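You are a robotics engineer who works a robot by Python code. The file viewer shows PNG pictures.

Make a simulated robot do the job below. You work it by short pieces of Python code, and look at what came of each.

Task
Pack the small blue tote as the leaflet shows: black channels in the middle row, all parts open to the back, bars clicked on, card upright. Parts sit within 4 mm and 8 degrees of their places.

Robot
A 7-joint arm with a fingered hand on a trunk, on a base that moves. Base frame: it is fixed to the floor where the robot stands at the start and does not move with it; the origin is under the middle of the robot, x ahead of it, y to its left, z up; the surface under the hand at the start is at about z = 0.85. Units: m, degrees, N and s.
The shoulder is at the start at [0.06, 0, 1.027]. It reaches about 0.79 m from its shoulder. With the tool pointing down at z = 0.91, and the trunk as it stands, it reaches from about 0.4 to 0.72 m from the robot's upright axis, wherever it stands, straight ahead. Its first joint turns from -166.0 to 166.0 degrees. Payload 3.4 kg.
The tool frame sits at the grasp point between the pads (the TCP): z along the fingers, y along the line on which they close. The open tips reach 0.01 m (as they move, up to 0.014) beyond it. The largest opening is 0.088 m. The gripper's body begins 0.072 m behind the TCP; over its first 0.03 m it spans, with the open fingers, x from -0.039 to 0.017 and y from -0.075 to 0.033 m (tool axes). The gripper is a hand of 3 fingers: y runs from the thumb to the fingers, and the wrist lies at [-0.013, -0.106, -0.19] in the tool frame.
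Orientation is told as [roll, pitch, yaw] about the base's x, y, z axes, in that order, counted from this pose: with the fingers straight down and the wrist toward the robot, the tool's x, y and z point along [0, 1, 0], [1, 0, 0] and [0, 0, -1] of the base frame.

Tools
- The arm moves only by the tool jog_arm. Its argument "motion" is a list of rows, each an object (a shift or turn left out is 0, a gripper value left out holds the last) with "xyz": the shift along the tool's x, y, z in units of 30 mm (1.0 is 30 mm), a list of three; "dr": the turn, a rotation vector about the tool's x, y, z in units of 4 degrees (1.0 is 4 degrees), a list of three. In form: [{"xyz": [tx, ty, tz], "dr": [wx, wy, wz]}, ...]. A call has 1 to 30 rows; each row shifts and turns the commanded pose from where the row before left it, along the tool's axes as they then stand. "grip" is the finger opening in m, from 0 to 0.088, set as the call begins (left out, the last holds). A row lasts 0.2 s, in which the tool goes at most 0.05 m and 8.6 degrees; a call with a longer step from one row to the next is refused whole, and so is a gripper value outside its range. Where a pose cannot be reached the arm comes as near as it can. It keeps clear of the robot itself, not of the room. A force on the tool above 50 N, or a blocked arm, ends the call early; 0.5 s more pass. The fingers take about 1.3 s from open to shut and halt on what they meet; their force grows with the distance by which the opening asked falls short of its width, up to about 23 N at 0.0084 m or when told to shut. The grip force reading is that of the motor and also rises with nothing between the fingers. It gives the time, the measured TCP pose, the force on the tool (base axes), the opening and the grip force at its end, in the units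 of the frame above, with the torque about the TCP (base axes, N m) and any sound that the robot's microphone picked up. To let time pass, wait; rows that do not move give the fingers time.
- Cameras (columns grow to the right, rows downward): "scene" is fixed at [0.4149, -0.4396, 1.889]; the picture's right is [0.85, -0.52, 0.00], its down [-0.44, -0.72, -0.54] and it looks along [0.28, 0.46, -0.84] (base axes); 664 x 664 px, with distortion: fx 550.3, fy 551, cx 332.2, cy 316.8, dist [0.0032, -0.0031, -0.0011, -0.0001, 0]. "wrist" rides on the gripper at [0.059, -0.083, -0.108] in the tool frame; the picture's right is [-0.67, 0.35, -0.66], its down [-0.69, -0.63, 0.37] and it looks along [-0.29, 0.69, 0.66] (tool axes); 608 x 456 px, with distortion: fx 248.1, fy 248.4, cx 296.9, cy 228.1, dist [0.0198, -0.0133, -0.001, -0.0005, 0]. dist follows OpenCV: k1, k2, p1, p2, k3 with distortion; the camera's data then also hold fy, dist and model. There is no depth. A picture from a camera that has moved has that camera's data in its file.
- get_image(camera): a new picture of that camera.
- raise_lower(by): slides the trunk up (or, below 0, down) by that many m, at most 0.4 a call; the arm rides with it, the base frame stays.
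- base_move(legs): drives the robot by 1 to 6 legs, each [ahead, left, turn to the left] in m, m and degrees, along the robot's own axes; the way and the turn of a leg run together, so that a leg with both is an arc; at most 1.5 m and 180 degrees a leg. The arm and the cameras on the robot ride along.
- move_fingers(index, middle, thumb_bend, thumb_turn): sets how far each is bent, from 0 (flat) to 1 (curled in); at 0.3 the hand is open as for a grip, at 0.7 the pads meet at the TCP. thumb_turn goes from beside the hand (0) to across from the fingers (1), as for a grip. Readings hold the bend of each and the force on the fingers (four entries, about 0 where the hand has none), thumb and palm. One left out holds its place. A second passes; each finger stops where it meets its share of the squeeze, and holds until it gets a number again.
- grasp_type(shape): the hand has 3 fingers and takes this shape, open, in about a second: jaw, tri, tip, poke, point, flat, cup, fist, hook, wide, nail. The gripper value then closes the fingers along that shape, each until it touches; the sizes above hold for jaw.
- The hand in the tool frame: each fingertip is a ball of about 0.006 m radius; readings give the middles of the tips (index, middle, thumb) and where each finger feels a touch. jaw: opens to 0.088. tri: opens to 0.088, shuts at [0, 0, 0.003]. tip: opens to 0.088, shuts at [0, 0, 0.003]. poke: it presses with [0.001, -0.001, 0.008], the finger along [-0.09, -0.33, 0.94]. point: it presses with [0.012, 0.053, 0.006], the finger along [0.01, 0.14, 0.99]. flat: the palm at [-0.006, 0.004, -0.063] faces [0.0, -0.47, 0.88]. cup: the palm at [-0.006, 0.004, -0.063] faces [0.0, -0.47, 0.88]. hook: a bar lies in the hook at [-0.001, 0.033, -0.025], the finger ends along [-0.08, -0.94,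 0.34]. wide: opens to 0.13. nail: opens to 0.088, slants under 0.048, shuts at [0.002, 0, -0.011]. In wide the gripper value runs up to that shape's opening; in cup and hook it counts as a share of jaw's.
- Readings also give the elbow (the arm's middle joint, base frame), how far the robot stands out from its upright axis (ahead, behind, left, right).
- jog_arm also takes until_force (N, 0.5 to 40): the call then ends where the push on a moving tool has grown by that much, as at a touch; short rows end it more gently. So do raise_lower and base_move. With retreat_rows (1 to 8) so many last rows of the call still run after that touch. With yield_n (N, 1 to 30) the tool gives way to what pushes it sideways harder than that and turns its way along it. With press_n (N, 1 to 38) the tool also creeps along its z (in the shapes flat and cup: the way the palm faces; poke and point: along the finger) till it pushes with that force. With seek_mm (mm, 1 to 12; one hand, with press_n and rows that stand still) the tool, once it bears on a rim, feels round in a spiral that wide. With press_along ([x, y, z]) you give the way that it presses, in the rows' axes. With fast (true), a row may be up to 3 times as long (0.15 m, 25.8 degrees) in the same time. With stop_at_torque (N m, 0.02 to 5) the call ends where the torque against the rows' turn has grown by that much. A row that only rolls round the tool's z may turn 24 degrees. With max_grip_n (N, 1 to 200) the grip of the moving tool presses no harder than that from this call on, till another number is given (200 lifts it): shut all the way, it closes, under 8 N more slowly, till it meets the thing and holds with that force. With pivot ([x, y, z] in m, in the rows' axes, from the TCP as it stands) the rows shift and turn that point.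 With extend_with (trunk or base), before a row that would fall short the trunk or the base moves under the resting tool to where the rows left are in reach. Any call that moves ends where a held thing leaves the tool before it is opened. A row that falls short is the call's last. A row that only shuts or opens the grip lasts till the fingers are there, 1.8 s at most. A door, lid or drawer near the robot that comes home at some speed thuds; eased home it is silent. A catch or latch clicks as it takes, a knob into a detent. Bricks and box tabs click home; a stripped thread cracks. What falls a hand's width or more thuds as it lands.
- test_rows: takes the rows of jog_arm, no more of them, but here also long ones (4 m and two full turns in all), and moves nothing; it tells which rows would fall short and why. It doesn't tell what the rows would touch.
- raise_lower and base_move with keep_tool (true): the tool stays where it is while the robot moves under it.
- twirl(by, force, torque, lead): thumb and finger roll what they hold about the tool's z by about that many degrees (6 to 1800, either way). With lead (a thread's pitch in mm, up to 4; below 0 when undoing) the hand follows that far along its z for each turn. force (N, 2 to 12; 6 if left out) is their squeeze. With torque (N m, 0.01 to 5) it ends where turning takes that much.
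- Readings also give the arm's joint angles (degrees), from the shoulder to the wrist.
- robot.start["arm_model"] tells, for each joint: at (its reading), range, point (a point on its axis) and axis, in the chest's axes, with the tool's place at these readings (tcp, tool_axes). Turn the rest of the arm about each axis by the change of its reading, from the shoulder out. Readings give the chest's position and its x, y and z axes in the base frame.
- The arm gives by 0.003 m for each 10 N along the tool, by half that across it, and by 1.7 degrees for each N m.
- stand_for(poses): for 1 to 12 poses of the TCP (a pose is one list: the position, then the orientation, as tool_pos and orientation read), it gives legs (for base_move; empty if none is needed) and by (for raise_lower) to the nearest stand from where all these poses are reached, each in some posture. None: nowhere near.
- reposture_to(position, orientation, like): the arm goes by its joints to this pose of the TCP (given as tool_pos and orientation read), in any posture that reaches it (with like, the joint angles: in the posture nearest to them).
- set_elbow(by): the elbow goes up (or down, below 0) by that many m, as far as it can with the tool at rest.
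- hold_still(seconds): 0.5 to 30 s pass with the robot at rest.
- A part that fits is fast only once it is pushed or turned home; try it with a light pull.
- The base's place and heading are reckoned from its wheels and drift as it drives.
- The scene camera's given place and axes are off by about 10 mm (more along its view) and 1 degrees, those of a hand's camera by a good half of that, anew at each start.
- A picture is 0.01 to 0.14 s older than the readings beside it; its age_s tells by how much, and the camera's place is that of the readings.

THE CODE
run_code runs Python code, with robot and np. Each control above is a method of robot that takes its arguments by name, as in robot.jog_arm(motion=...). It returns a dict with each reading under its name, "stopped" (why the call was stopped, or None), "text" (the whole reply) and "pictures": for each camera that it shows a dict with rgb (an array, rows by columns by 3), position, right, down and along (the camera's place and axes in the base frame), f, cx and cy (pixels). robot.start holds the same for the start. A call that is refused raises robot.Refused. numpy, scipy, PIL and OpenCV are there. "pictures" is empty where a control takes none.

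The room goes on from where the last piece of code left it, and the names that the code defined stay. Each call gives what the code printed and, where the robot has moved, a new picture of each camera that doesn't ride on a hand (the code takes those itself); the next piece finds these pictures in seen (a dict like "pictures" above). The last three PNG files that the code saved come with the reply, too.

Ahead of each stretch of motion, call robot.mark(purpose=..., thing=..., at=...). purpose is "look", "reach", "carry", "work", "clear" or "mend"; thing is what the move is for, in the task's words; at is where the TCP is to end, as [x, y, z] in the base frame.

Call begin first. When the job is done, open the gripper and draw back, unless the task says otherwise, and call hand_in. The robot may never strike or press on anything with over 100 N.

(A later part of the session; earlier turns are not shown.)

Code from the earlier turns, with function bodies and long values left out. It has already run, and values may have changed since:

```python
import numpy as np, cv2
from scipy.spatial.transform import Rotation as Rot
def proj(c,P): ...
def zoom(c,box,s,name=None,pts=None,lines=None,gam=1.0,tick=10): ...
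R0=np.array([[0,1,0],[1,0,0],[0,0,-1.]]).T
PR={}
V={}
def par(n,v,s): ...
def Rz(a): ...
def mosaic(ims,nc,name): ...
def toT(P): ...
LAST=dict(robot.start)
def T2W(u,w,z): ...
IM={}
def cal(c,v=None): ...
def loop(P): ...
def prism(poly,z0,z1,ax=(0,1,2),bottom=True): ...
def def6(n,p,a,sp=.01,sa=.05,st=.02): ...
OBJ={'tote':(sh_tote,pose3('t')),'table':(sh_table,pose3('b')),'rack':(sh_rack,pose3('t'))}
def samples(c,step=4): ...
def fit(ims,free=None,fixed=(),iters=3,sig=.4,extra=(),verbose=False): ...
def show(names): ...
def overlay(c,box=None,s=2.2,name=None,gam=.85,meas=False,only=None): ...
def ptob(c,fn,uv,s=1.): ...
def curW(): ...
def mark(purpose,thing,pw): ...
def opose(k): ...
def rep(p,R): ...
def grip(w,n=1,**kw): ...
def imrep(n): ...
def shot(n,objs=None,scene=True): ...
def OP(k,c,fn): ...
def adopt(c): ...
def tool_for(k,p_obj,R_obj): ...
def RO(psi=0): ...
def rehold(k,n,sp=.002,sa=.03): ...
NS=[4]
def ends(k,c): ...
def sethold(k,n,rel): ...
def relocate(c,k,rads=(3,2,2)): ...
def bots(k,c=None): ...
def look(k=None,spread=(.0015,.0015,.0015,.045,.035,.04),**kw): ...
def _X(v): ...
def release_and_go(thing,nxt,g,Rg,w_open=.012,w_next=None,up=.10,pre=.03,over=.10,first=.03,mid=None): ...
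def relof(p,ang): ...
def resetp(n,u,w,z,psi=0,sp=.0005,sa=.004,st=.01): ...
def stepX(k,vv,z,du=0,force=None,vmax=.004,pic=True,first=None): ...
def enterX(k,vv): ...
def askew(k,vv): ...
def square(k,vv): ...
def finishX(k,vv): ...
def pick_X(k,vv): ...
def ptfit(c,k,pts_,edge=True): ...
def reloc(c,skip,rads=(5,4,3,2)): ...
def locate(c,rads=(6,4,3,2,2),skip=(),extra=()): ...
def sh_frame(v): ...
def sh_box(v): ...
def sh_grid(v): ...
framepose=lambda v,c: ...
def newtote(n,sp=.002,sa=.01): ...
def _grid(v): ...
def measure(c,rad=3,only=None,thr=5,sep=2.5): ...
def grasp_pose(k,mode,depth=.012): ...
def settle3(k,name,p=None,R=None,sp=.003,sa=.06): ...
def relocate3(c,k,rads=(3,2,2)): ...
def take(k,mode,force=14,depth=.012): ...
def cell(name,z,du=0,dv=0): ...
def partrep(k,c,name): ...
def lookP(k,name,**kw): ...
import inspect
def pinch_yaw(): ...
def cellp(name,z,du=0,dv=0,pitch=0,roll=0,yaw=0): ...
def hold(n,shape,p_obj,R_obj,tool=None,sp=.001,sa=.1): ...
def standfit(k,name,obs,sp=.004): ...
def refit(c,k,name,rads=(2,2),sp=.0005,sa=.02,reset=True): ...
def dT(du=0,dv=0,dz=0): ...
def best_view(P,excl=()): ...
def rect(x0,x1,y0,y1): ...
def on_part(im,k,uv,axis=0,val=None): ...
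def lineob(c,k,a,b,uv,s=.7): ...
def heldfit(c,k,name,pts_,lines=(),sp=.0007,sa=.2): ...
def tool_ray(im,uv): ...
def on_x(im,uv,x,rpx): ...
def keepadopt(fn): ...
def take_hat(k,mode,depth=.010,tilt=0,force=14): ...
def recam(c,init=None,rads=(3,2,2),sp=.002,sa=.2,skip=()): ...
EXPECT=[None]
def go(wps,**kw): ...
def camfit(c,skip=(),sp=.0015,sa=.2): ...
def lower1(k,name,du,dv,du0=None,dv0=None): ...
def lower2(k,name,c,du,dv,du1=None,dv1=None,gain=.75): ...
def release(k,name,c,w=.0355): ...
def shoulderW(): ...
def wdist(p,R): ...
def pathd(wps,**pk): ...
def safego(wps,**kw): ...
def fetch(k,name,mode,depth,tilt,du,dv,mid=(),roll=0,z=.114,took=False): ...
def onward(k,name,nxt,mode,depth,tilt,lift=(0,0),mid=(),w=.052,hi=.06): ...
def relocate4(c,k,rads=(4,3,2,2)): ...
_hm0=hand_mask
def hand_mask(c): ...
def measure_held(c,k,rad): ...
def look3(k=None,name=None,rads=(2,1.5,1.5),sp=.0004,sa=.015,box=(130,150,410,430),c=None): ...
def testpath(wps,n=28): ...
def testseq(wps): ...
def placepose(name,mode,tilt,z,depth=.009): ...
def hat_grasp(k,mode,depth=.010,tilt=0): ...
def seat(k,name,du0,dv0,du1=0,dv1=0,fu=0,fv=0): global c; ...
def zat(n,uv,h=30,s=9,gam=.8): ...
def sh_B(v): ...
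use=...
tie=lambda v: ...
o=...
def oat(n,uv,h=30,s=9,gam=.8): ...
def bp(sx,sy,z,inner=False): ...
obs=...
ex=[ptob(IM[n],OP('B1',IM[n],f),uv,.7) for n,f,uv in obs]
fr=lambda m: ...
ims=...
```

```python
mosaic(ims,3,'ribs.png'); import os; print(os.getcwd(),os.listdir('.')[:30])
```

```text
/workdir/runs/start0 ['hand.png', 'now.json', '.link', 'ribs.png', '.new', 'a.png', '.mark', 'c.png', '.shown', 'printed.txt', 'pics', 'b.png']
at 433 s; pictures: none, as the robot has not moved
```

View /workdir/runs/start0/ribs.png

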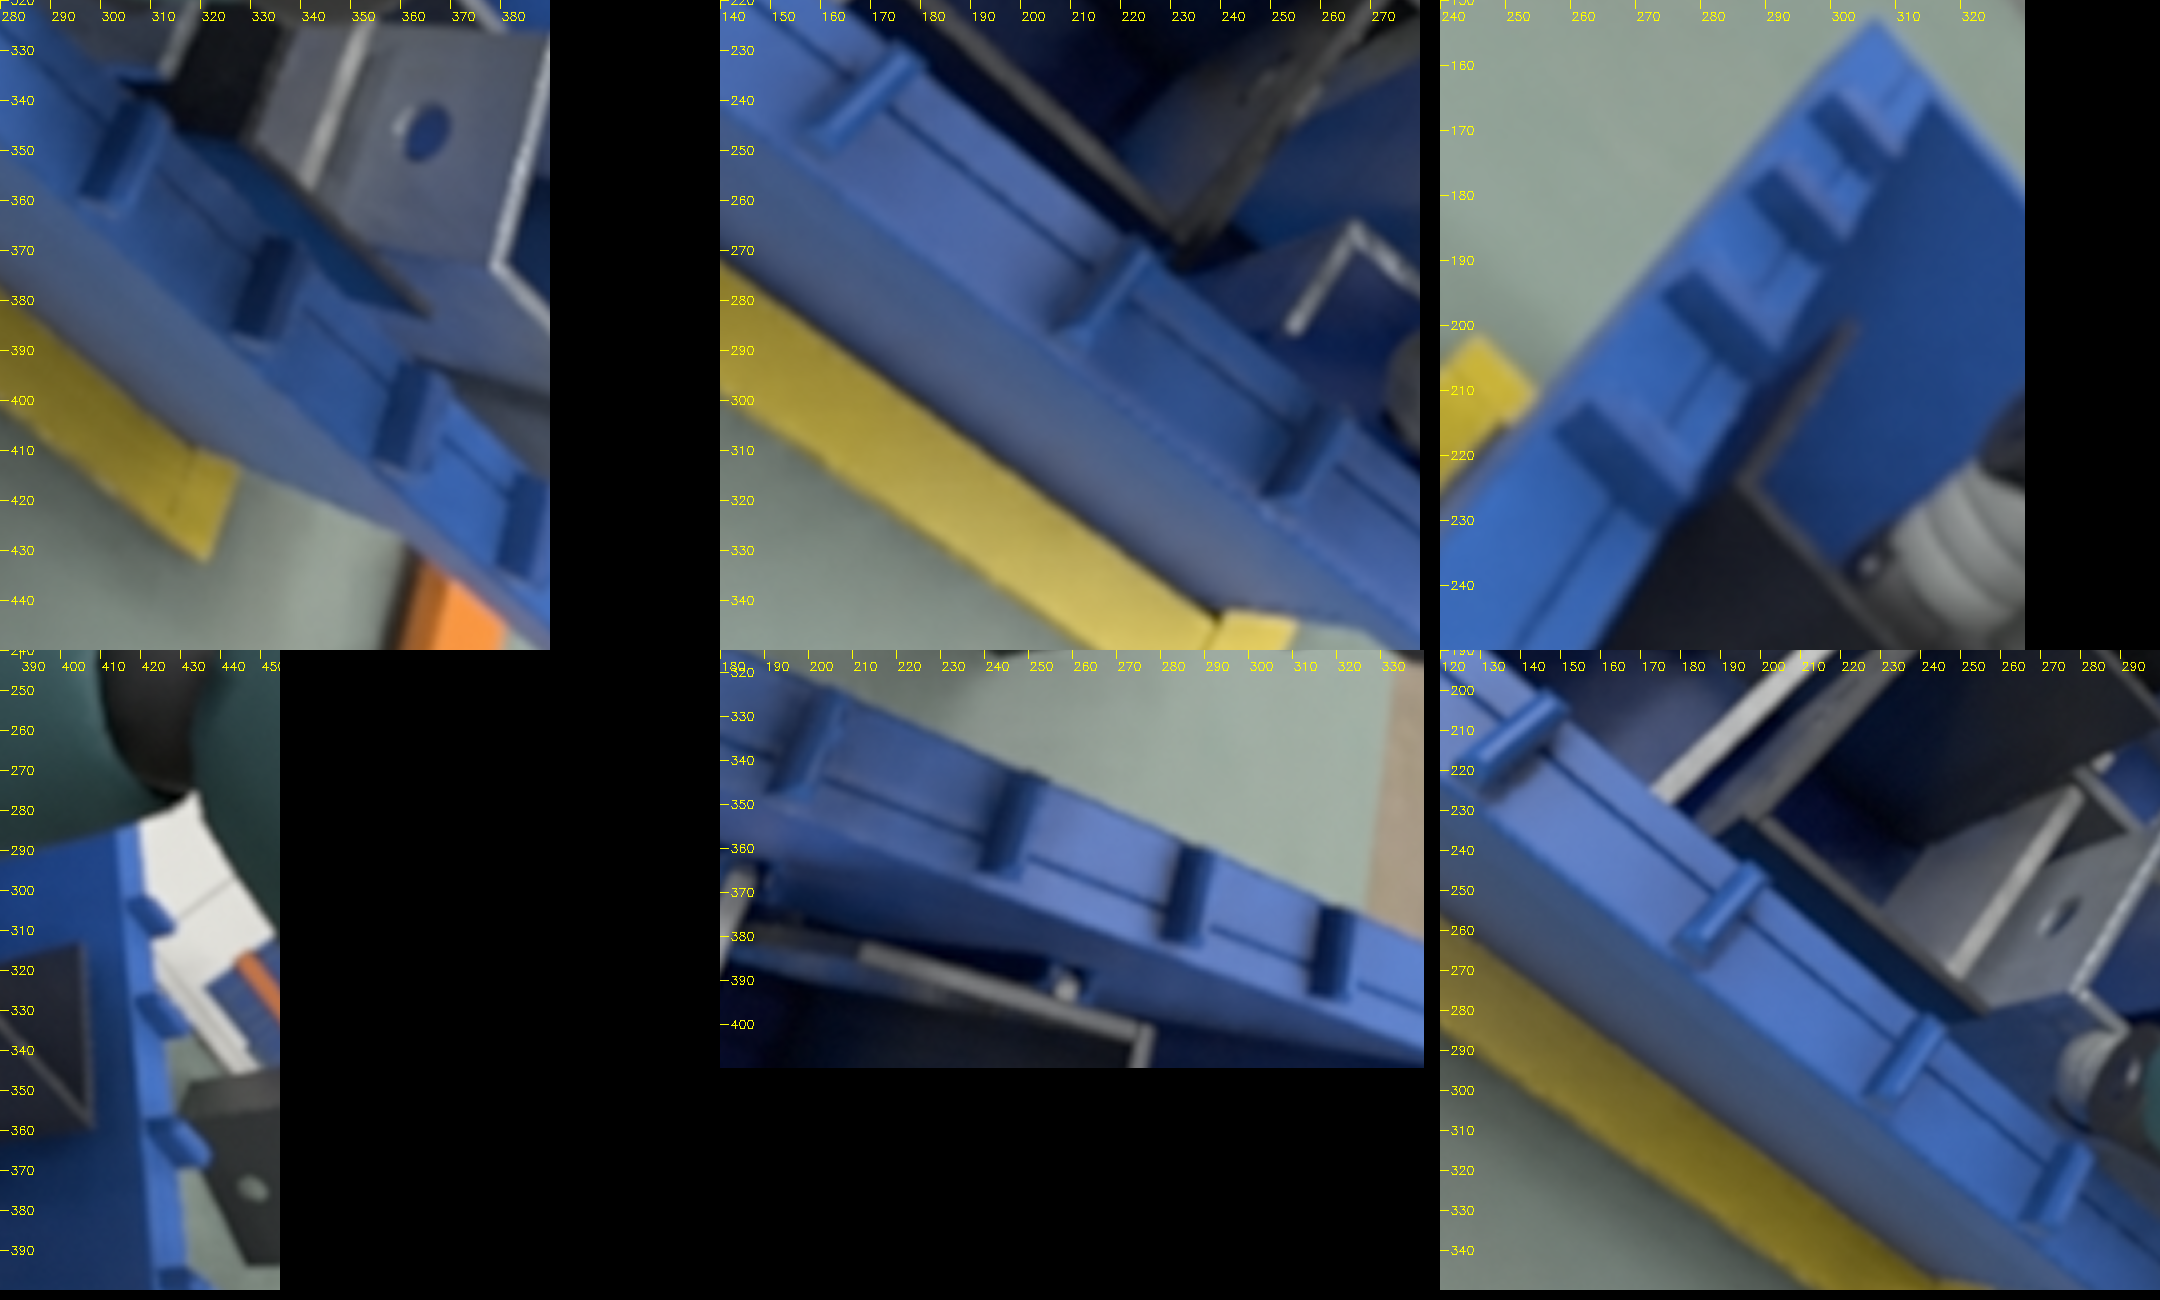

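```python
V['BW']=.02; V['BT']=.006; V['BE']=.004; V['BH']=.0138
for m in ('BW','BT','BE','BH'): PR[m]=(V[m],.0003)
PR['BL']=(.306,.001)
def bar_grasp(k,tilt=3,dz=.002,dy=0,roll=0):
    p,R=opose(k); a=np.arctan2(R[1,0],R[0,0]); Rg=Rz(a)@Rot.from_euler('xy',[roll,tilt],degrees=True).as_matrix()@R0
    return p+R@[0,dy,-dz]-Rg@[0,0,.0028],Rg
g,Rg=bar_grasp('B1'); print(rep(g,Rg))
p,R=curW()
mark('reach','orange bar',g)
safego([(p+[0,0,.025],R),(g+dT(0,.01,.115),Rg),(g+[0,0,.035],Rg)],blend=.03,grip=.036,wmax=7)
c=look3()
def relocbar(c,k,rads=(4,3,2,1.5)):
    nm=k+'_'+c['nm']; p,R=opose(k); OBJ[k]=(OBJ[k][0],def6(nm,p,np.arctan2(R[1,0],R[0,0]),.003,.02,.002)); PR[nm+'z']=(p[2],.0008); c['objs'][k]=OBJ[k]
    for rad in rads:
        measure(c,rad); o=fit([c],free=lambda m:m.startswith(nm) or m.startswith(c['nm']+'.'))
    adopt(c); print(o,k,*rep(*opose(k)),'tool',*rep(*curW()))
relocbar(c,'B1',(2,2,1.5))
overlay(c,None,2.6,name='a.png',gam=.8)
```

```text
(array([154.2, -91.7,  16.2]), array([-177.  ,    0.  ,   91.75]))
   wrist distance 0.376..0.495
t 437.1 pos [0.7742, 0.1709, 0.9003] ori [-0.2, 3.1, 13.2] F [0.6, -0.2, -0.8] T [0.0, 0.03, 0.0] w 0.0359 gf 0.1 q [-13.1, 29.8, -3.6, 111.4, -28.2, 6.0, 35.2]  
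   {"joints allow a turn about the tool's z of": [140.0, -140.0]}
   rows 20 err mm [1.7 0.2 0.2] deg [-0.22  0.05  0.22] T-frame [155.9 -91.8  51.5]
i110 (584, 0.257) i110 dt [-0.44  0.36 -0.52] dr [-0.1   0.16  0.08]
(598, 0.268) B1 [153.5 -90.8  16. ] [-0.06  0.02  1.6 ] tool [155.9 -91.3  51.2] [-176.65    0.06   92.02]
at 437 s; pictures: scene, a.png
```

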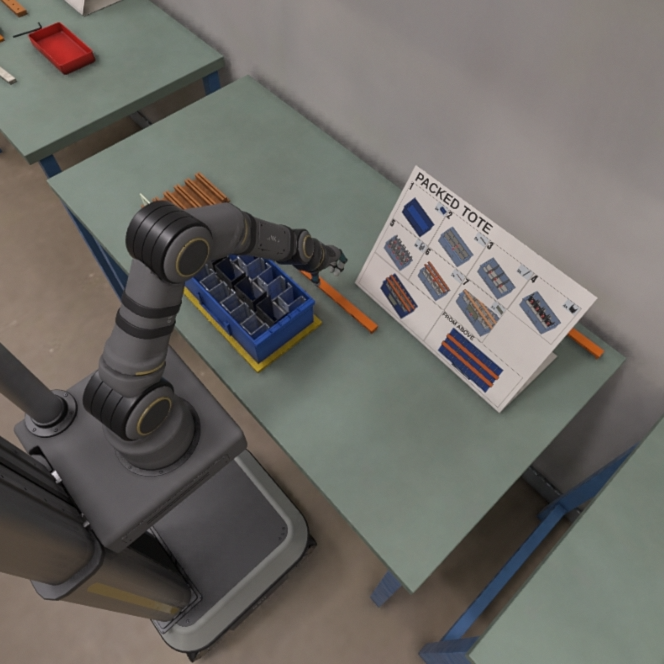

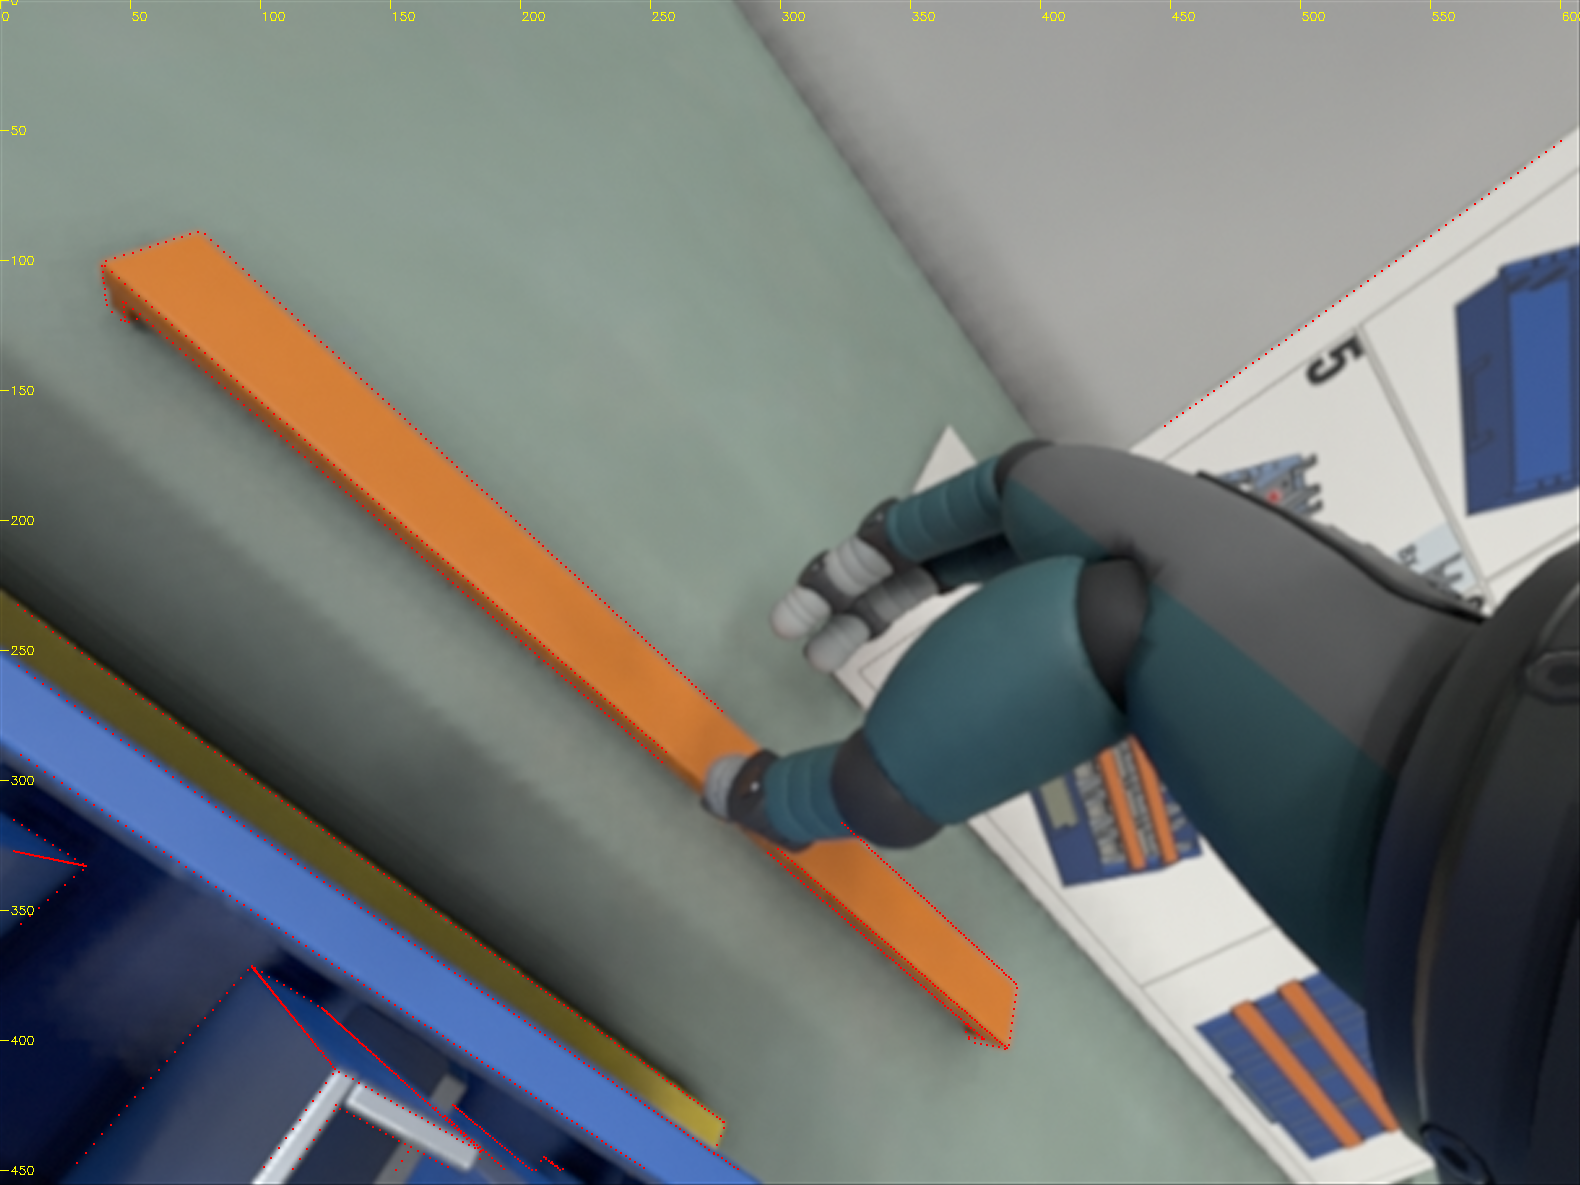

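```python
mosaic([zoom(cal(c),(30,85,90,140),12,gam=.7),overlay(c,(30,85,90,140),12,gam=.7),zoom(cal(c),(350,365,410,420),12,gam=.7),overlay(c,(350,365,410,420),12,gam=.7)],2,'a.png')
```

```text
at 437 s; pictures: a.png
```

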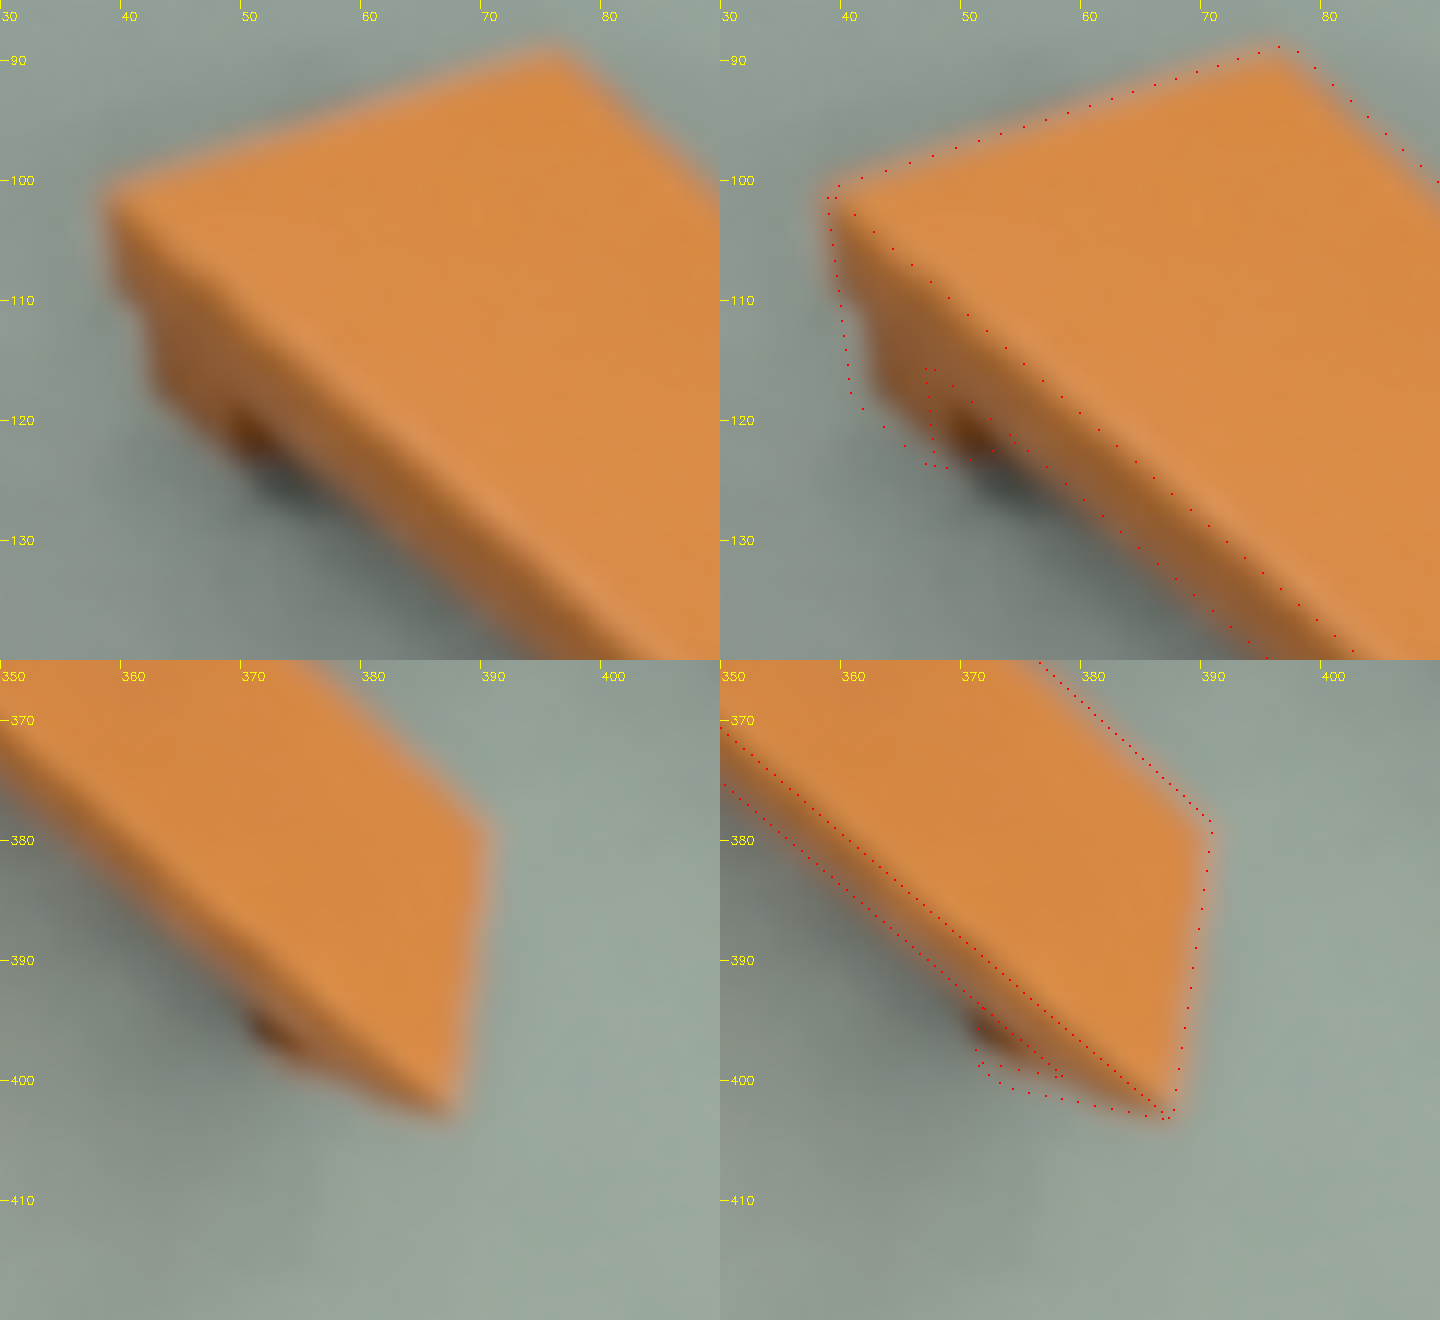

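```python
g,Rg=bar_grasp('B1',3,.0025)
go([(g+dT(.0005,0,0),Rg)],vmax=.01,acc=.004)
r=grip(0,max_grip_n=16); print(r.get('touch'))
OBJ['B1']=hold('hB1',OBJ['B1'][0],*opose('B1'))
def barp(u,v,z,roll=0,yaw=0,pitch=0): return T2W(u,v,z),RO()@Rot.from_euler('xyz',[roll,pitch,yaw],degrees=True).as_matrix()
def barrep(k,c=None,u0=0):
    p,R=OBJ[k][1](V,c); L=V['BL']/2-V['BE']; e=Rot.from_matrix(RO().T@R).as_euler('xyz',degrees=True); out=[]
    for s,nm in ((1,'left'),(-1,'right')):
        t=toT(p+R@[0,s*L,-V['BT']])[0]; d=np.array([t[0]-u0,s*t[1]-(V['Lo']+V['lip']),t[2]-V['H']])*1000; out.append(d); print('   %s: du %.1f  hook gap %.1f  underside over rim %.1f'%(nm,*d))
    print('   angles',e.round(2),'centre',(toT(p)[0]*1000).round(1)); return out
p,R=curW(); mark('carry','orange bar',tool_for('B1',*barp(.0245,0,.107))[0])
pe,Re=tool_for('B1',*barp(.0245,.002,.132))
safego([(p+[0,0,.128],R),(pe+dT(.025,-.015,.012),Re),(pe,Re)],blend=.02,vmax=.025,acc=.007)
c=look3('B1',None,rads=(8,6,4,3,2,1.5),sp=.001,sa=.04); barrep('B1',c,.0245)
overlay(c,None,2.6,name='a.png',gam=.8)
```

```text
t 438.8 pos [0.7721, 0.1726, 0.8651] ori [0.1, 2.7, 12.7] F [0.6, 0.2, -0.1] T [0.0, -0.01, 0.0] w 0.0359 gf 0.1 q [-19.8, 35.4, -10.9, 111.9, -27.1, -0.7, 38.2]  
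   {"joints allow a turn about the tool's z of": [140.0, -140.0]}
   rows 6 err mm [-0.2  1.  -0. ] deg [ 0.16 -0.27 -0.14] T-frame [154.2 -89.7  16.3]
t 440.9 pos [0.7719, 0.1729, 0.8653] ori [0.1, 2.7, 12.7] F [-0.1, 0.0, 1.8] T [0.03, 0.0, -0.08] w 0.0095 gf 15.7 q [-20.1, 35.4, -11.0, 111.9, -27.0, -0.7, 38.2]  
   {'mean force': [0.23, -0.25, 0.38], 'touch': [[0.0066, 0.0076, 0.0036], [-0.0084, 0.0074, 0.0041], [-0.0006, -0.0121, 0.0037]], "joints allow a turn about the tool's z of": [140.0, -140.0]}
   tips [[0.0067, 0.0106, 0.0039], [-0.0091, 0.0121, 0.0034], [-0.0002, -0.0158, 0.0039]] [12.6, 5.2, 0.1, 0.1, 17.9, 0.0]
[[0.0066, 0.0076, 0.0036], [-0.0084, 0.0074, 0.0041], [-0.0006, -0.0121, 0.0037]]
   wrist distance 0.296..0.381
t 444.3 pos [0.6258, 0.2386, 0.9794] ori [-0.1, 2.9, 11.0] F [-1.1, -0.3, -0.4] T [0.01, 0.0, 0.0] w 0.0099 gf 15.1 q [-27.9, 1.8, 6.2, 132.4, -49.3, 24.4, 75.4]  
   {'touch': [[0.007, 0.0075, 0.0037], [-0.0103, 0.0084, 0.0036], [0.001, -0.0123, 0.0029]], "joints allow a turn about the tool's z of": [170.0, -10.0]}
   rows 15 err mm [-1.5 -0.2 -1.9] deg [-0.3   0.16 -0.09] T-frame [ 23.6   3.5 130.6]
i111 (1583, 0.309) i111 dt [-0.51 -0.13  0.69] dr [-0.09  0.02  0.06]
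   good 0.32 [12.6, 5.2, 0.0, 0.0, 17.8, 0.1] turn in hand [ 0.8 -1.3  0.1]
   left: du -1.8  hook gap 2.7  underside over rim 20.5
   right: du -2.2  hook gap -1.7  underside over rim 29.1
   angles [-1.67  1.11 -0.11] centre [ 22.6   2.3 131.1]
at 444 s; pictures: scene, a.png
```

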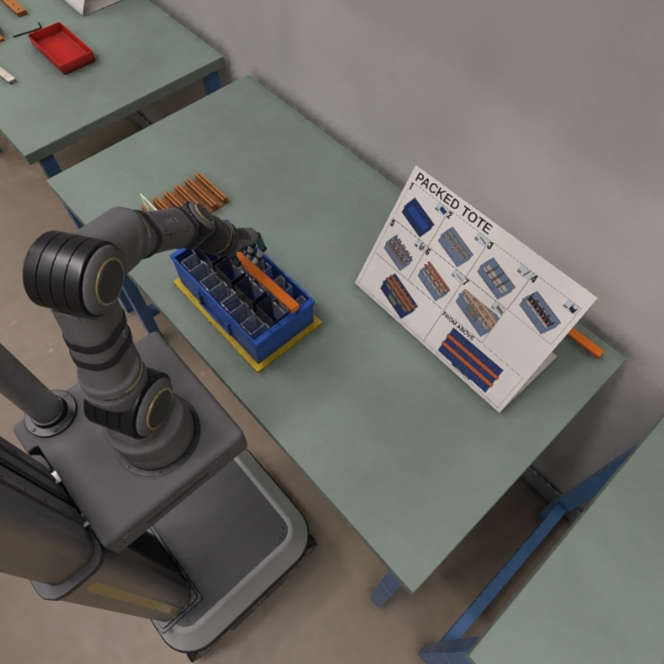

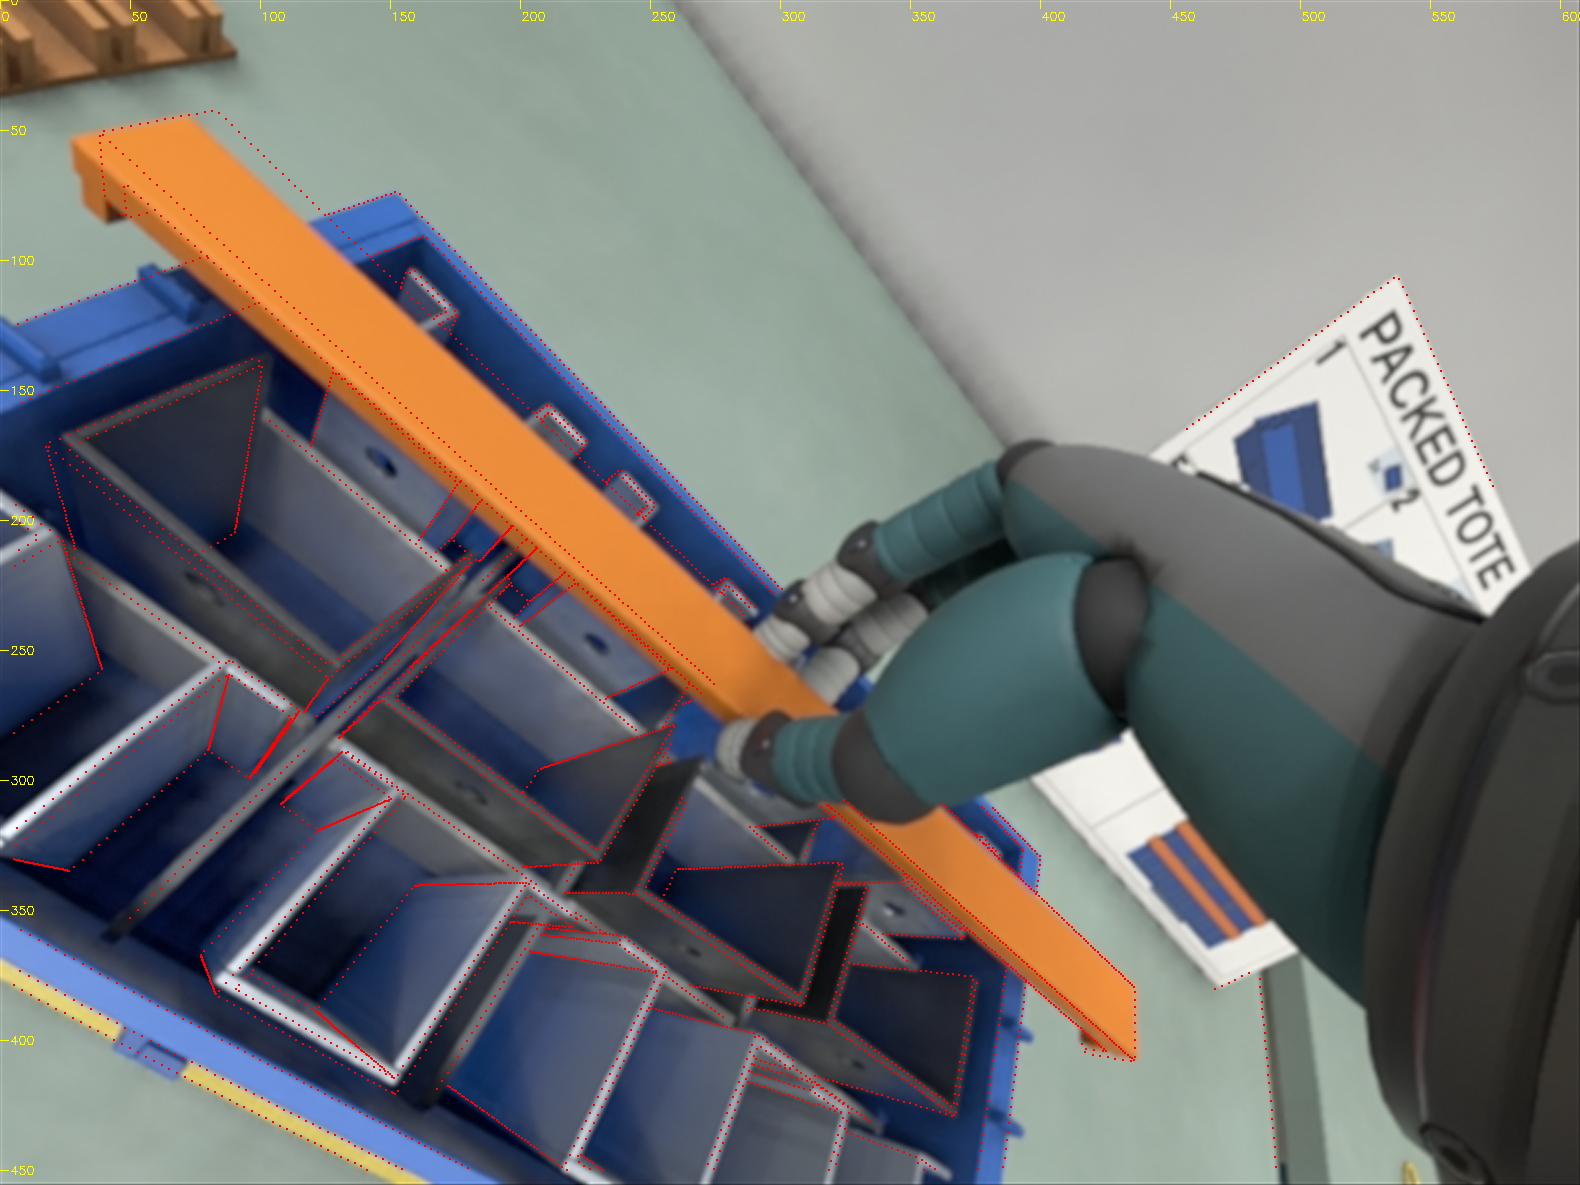

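```python
from scipy.ndimage import distance_transform_edt
def orange(c):
    f=c['flt']; return (f[...,0]-f[...,2])/(f[...,0]+f[...,2]+20)>.33
def orange_sd(c):
    if 'osd' not in c:
        f=c['flt']; m=orange(c)&(f[...,1]/(f[...,0]+1)<.72); c['om']=m
    return c['om']
def barmask(c,k,v=None):
    v=v or V; cc=cal(c,v); p,R=c['objs'][k][1](v,c); _,B=c['objs'][k][0](v); m=np.zeros(c['rgb'].shape[:2],np.uint8)
    for b in B:
        P=np.array([[x,y,z] for x in b[:2] for y in b[2:4] for z in b[4:]])@R.T+p; uv=proj(cc,P)
        cv2.fillConvexPoly(m,cv2.convexHull(np.round(uv*8).astype(np.int32)),1,8,3)
    return m
def barsearch(c,k,names,spread,gens=7,n=120,seed=0):
    om=orange_sd(c); roi=(cv2.dilate(barmask(c,k),np.ones((45,45),np.uint8))>0)&(_hm0(c)==0)
    rng=np.random.default_rng(seed); mu=np.array([V[m] for m in names]); C=np.diag(np.array(spread)**2); best=mu.copy(); x0=mu.copy()
    def sc(x):
        for m,a in zip(names,x): V[m]=a
        return -np.sum((barmask(c,k)>0)[roi]!=om[roi])-10*np.sum(((x-x0)/np.array(spread))**2)
    for g_ in range(gens):
        X=np.r_[[best],rng.multivariate_normal(mu,C,n)]; s=np.array([sc(x) for x in X]); o=np.argsort(-s)[:n//8]; best=X[o[0]]
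        w=np.log(len(o)+1)-np.log(np.arange(len(o))+1); w/=w.sum(); d=X[o]-mu; mu=w@X[o]; C=.2*C+.8*(d.T*w)@d
    return sc(best)
def lookbar(k,u0,c=None,sp=.0007,sa=.04,search=True,scene=True):
    if c is None:
        n='i%d'%NS[0]; NS[0]+=1; rehold(k,'h'+n+'_',sp,sa); c=shot(n); camfit(c,skip=(k,))
    n=c['nm']; s=IM[n+'_s']; names=['h'+n+'_'+a for a in 'xyzapq']
    if search: print('   search',round(barsearch(c,k,names,(sp,sp,sp,sa*.6,sa*.6,sa*.6))),end=' ')
    for rad in (2,1.5,1.5):
        measure(c,rad); s['M']={}
        if scene: measure(s,1.5,only=[k])
        o=fit([c,s],free=lambda m:m.startswith(n+'.') or m in names)
    adopt(c); EXPECT[0]=None; print(n,o,end=' '); imrep(n)
    print('   turn in hand',np.degrees([V['h'+n+'_'+a] for a in 'pqa']).round(2),'shift',np.round([V['h'+n+'_'+a]*1000 for a in 'xyz'],1),LAST['finger forces'])
    c['ends']=barrep(k,c,u0); cc=cal(c); p,R=OBJ[k][1](V,c); ims=[]
    for sg in (1,-1):
        q=proj(cc,(p+R@[0,sg*.146,-.008])[None])[0].astype(int); h=55 if sg>0 else 40
        q=np.clip(q,[h-10,h-10],[618-h,466-h]); ims.append(overlay(c,(q[0]-h,q[1]-h,q[0]+h,q[1]+h),300/h,gam=.7))
    ims.append(overlay(s,(180,210,320,350),600/140,gam=.7,only=[k])); mosaic(ims,3,'a.png'); return c
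for a in 'xyzapq': V['hi111_'+a]=0.
c=lookbar('B1',.0245,c=c,sp=.001,sa=.05)
```

```text
search -1442 i111 (1768, 0.259) i111 dt [-0.51 -0.15  0.69] dr [-0.08  0.02  0.05]
   turn in hand [ 3.25 -1.46 -0.77] shift [ 0.8 -1.8 -0.5] [12.6, 5.2, 0.0, 0.0, 17.8, 0.1]
   left: du -6.5  hook gap 2.6  underside over rim 20.4
   right: du -2.0  hook gap -1.7  underside over rim 29.4
   angles [-1.74  3.55  0.77] centre [ 20.6   2.4 131.3]
at 444 s; pictures: a.png
```

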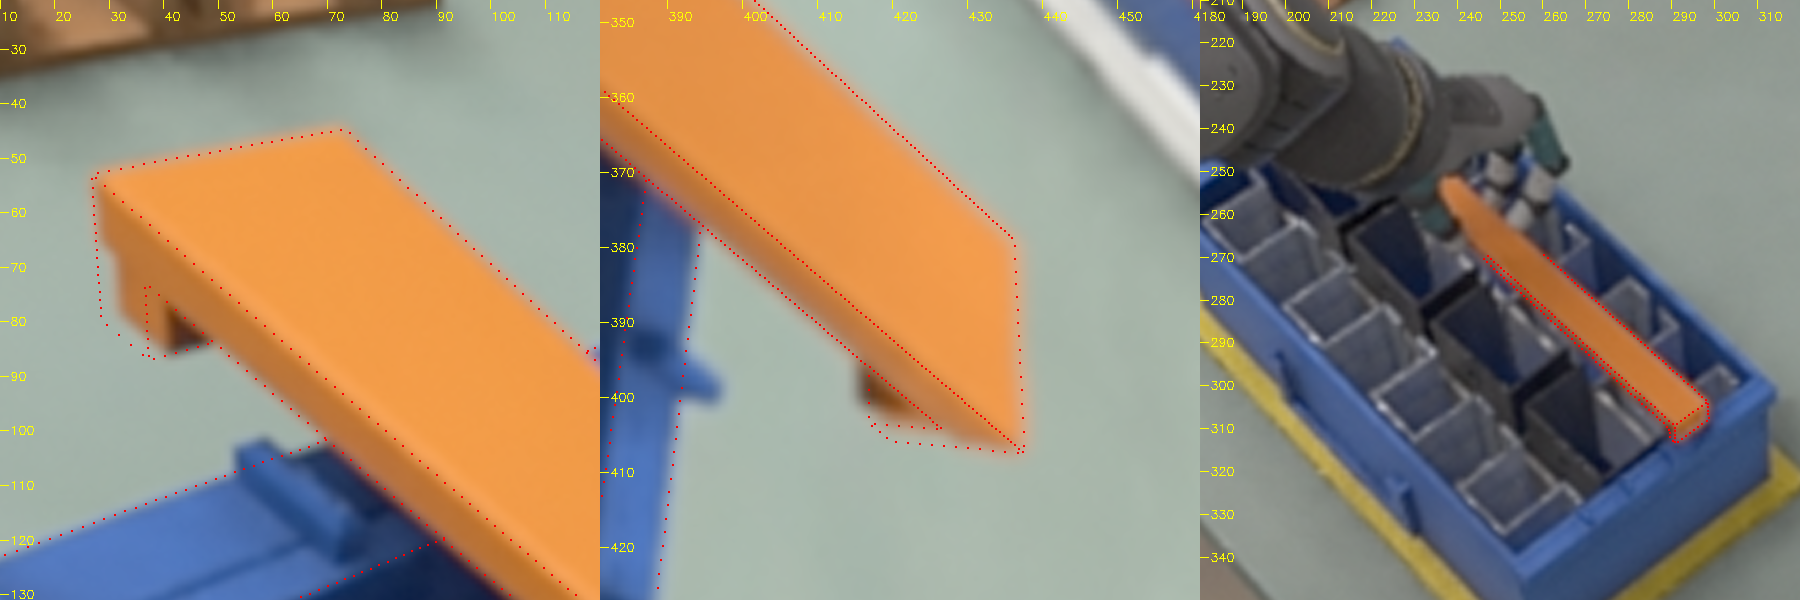

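```python
import inspect
print({k:round(V[k],4) for k in ('BL','BW','BT','BE','BH','Lo','lip','H')})
c=IM['i111']
barrep('B1',c,.0245)
ims=[zoom(cal(c),(0,0,608,456),1.6)]
mosaic(ims,1,'a.png')
```

```text
{'BL': np.float64(0.3059), 'BW': 0.02, 'BT': 0.006, 'BE': 0.004, 'BH': 0.0138, 'Lo': np.float64(0.1405), 'lip': np.float64(0.0079), 'H': np.float64(0.1003)}
   left: du -6.5  hook gap 2.6  underside over rim 20.4
   right: du -2.0  hook gap -1.7  underside over rim 29.4
   angles [-1.74  3.55  0.77] centre [ 20.6   2.4 131.3]
at 444 s; pictures: a.png
```

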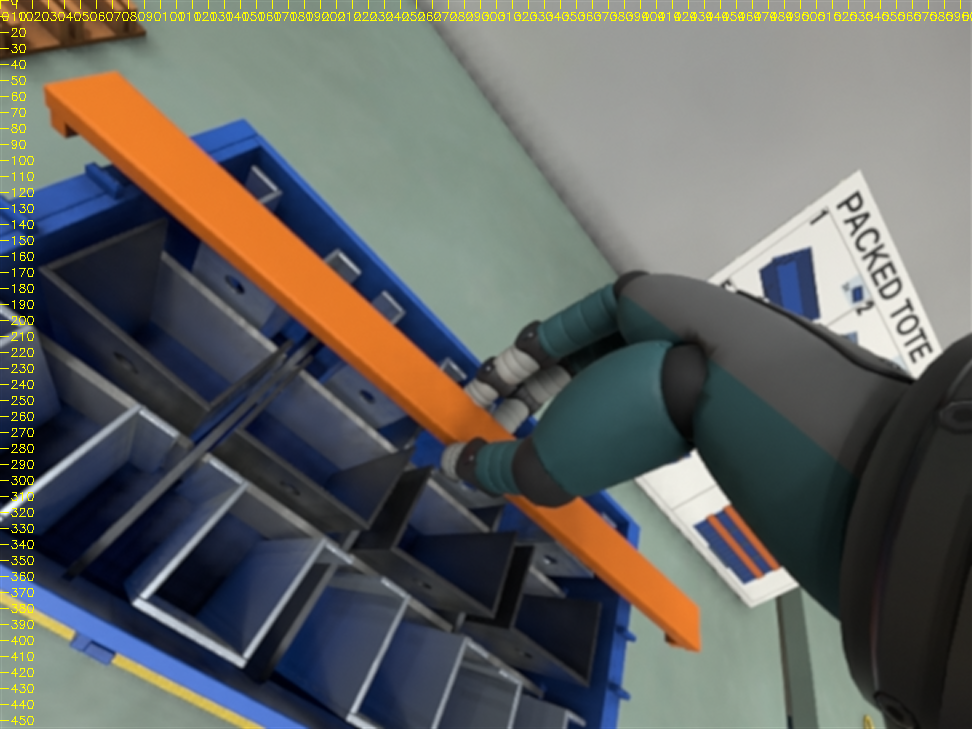

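```python
pb,Rb=barp(.0243,.0024,.1215,roll=-1.6,yaw=.15,pitch=2)
p,R=tool_for('B1',pb,Rb)
mark('carry','orange bar',p)
r=safego([(p,R)],vmax=.006,kw=dict(until_force=3))
c=lookbar('B1',.0245)
```

```text
wrist distance 0.292..0.294
t 445.4 pos [0.6286, 0.2385, 0.9705] ori [0.0, 1.4, 10.1] F [-0.1, -0.2, 0.0] T [0.03, -0.03, -0.03] w 0.0105 gf 15.7 q [-28.6, 3.4, 6.0, 133.2, -57.9, 23.6, 85.3]  
   {'touch': [[0.002, 0.0079, 0.0039], [-0.0085, 0.0071, 0.0032], [0.0014, -0.0121, 0.0029]], "joints allow a turn about the tool's z of": [180.0, -10.0]}
   rows 2 err mm [-0.2 -0.   0.3] deg [ 0.03 -0.01 -0.35] T-frame [ 26.3   2.9 121.7]
   search -1065 i112 (1706, 0.25) i112 dt [-0.62  0.09  0.07] dr [-0.05  0.04  0.06]
   turn in hand [-0.27 -0.46  7.56] shift [-1.5 -0.  -0.2] [13.2, 4.7, 0.1, 0.1, 17.2, 0.0]
   left: du 18.5  hook gap 0.5  underside over rim 10.3
   right: du -21.2  hook gap -2.3  underside over rim 22.0
   angles [-2.24  1.73 -7.74] centre [ 23.3   1.6 122.5]
at 445 s; pictures: scene, a.png
```

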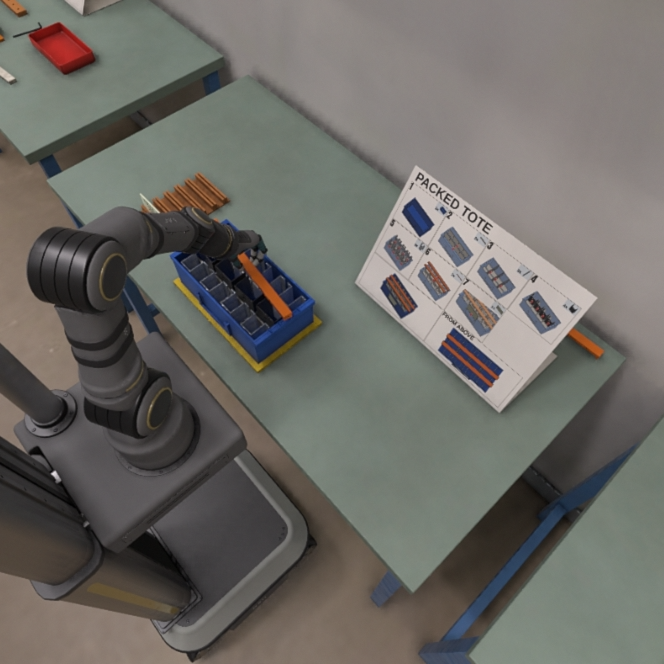

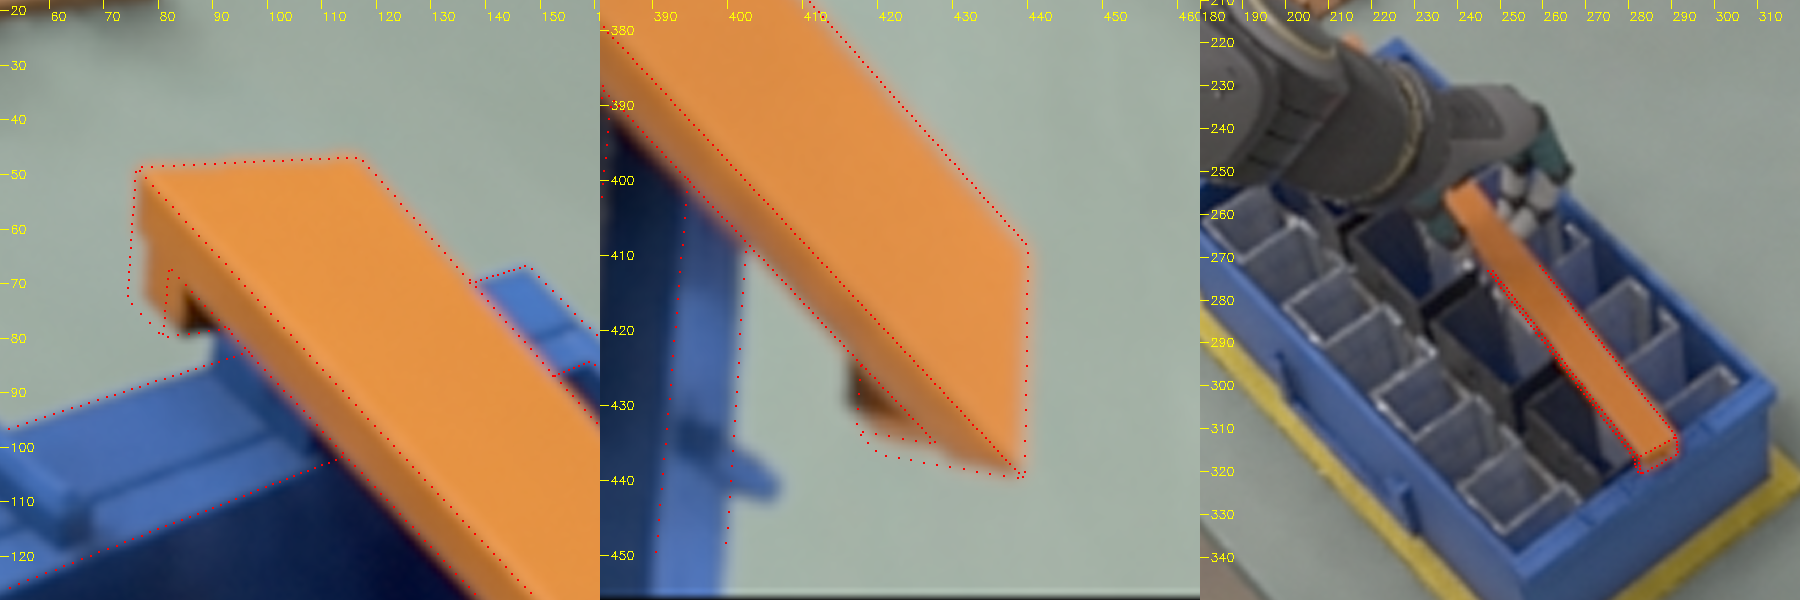

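```python
print(LAST['fingertips'],LAST['bend'],LAST['finger forces'])
for n in ('i109','i110','i111','i112'):
    if n in IM: print(n,[k for k in IM[n].keys()])
c=lookbar('B1',.0245)
print(LAST['fingertips'],LAST['bend'],LAST['finger forces'])
ims=[zoom(cal(IM[n]),(230,190,390,340),5) for n in ('i111',c['nm'])]
mosaic(ims,2,'b.png')
```

```text
[[0.0015, 0.0115, 0.0044], [-0.0088, 0.0102, 0.0035], [0.0016, -0.0167, 0.0033]] [0.64, 0.66, 0.62, 1.0] [13.2, 4.7, 0.1, 0.1, 17.2, 0.0]
i109 ['position', 'right', 'down', 'along', 'f', 'cx', 'cy', 'fy', 'dist', 'model', 'age_s', 'rgb', 'sd', 'flt', 'st', 'bxy', 'rd', 'nm', 'raw', '_R', 'objs', 'M', 'good', 'd', 'e']
i110 ['position', 'right', 'down', 'along', 'f', 'cx', 'cy', 'fy', 'dist', 'model', 'age_s', 'rgb', 'sd', 'flt', 'st', 'bxy', 'rd', 'nm', 'raw', '_R', 'objs', 'M']
i111 ['position', 'right', 'down', 'along', 'f', 'cx', 'cy', 'fy', 'dist', 'model', 'age_s', 'rgb', 'sd', 'flt', 'st', 'bxy', 'rd', 'nm', 'raw', '_R', 'objs', 'M', 'good', 'om', 'ends']
i112 ['position', 'right', 'down', 'along', 'f', 'cx', 'cy', 'fy', 'dist', 'model', 'age_s', 'rgb', 'sd', 'flt', 'st', 'bxy', 'rd', 'nm', 'raw', '_R', 'objs', 'M', 'om', 'ends']
   search -683 i113 (1717, 0.256) i113 dt [-0.23 -0.04 -0.16] dr [-0.04  0.02  0.05]
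   turn in hand [ 0.05  0.09 -0.07] shift [-0.3 -0.1 -0.1] [13.2, 4.7, 0.1, 0.1, 17.2, 0.0]
   left: du 18.2  hook gap 0.3  underside over rim 10.7
   right: du -21.2  hook gap -2.0  underside over rim 21.9
   angles [-2.15  1.8  -7.67] centre [ 23.2   1.3 122.6]
[[0.0015, 0.0115, 0.0044], [-0.0088, 0.0102, 0.0035], [0.0016, -0.0167, 0.0033]] [0.64, 0.66, 0.62, 1.0] [13.2, 4.7, 0.1, 0.1, 17.2, 0.0]
at 445 s; pictures: a.png, b.png
```

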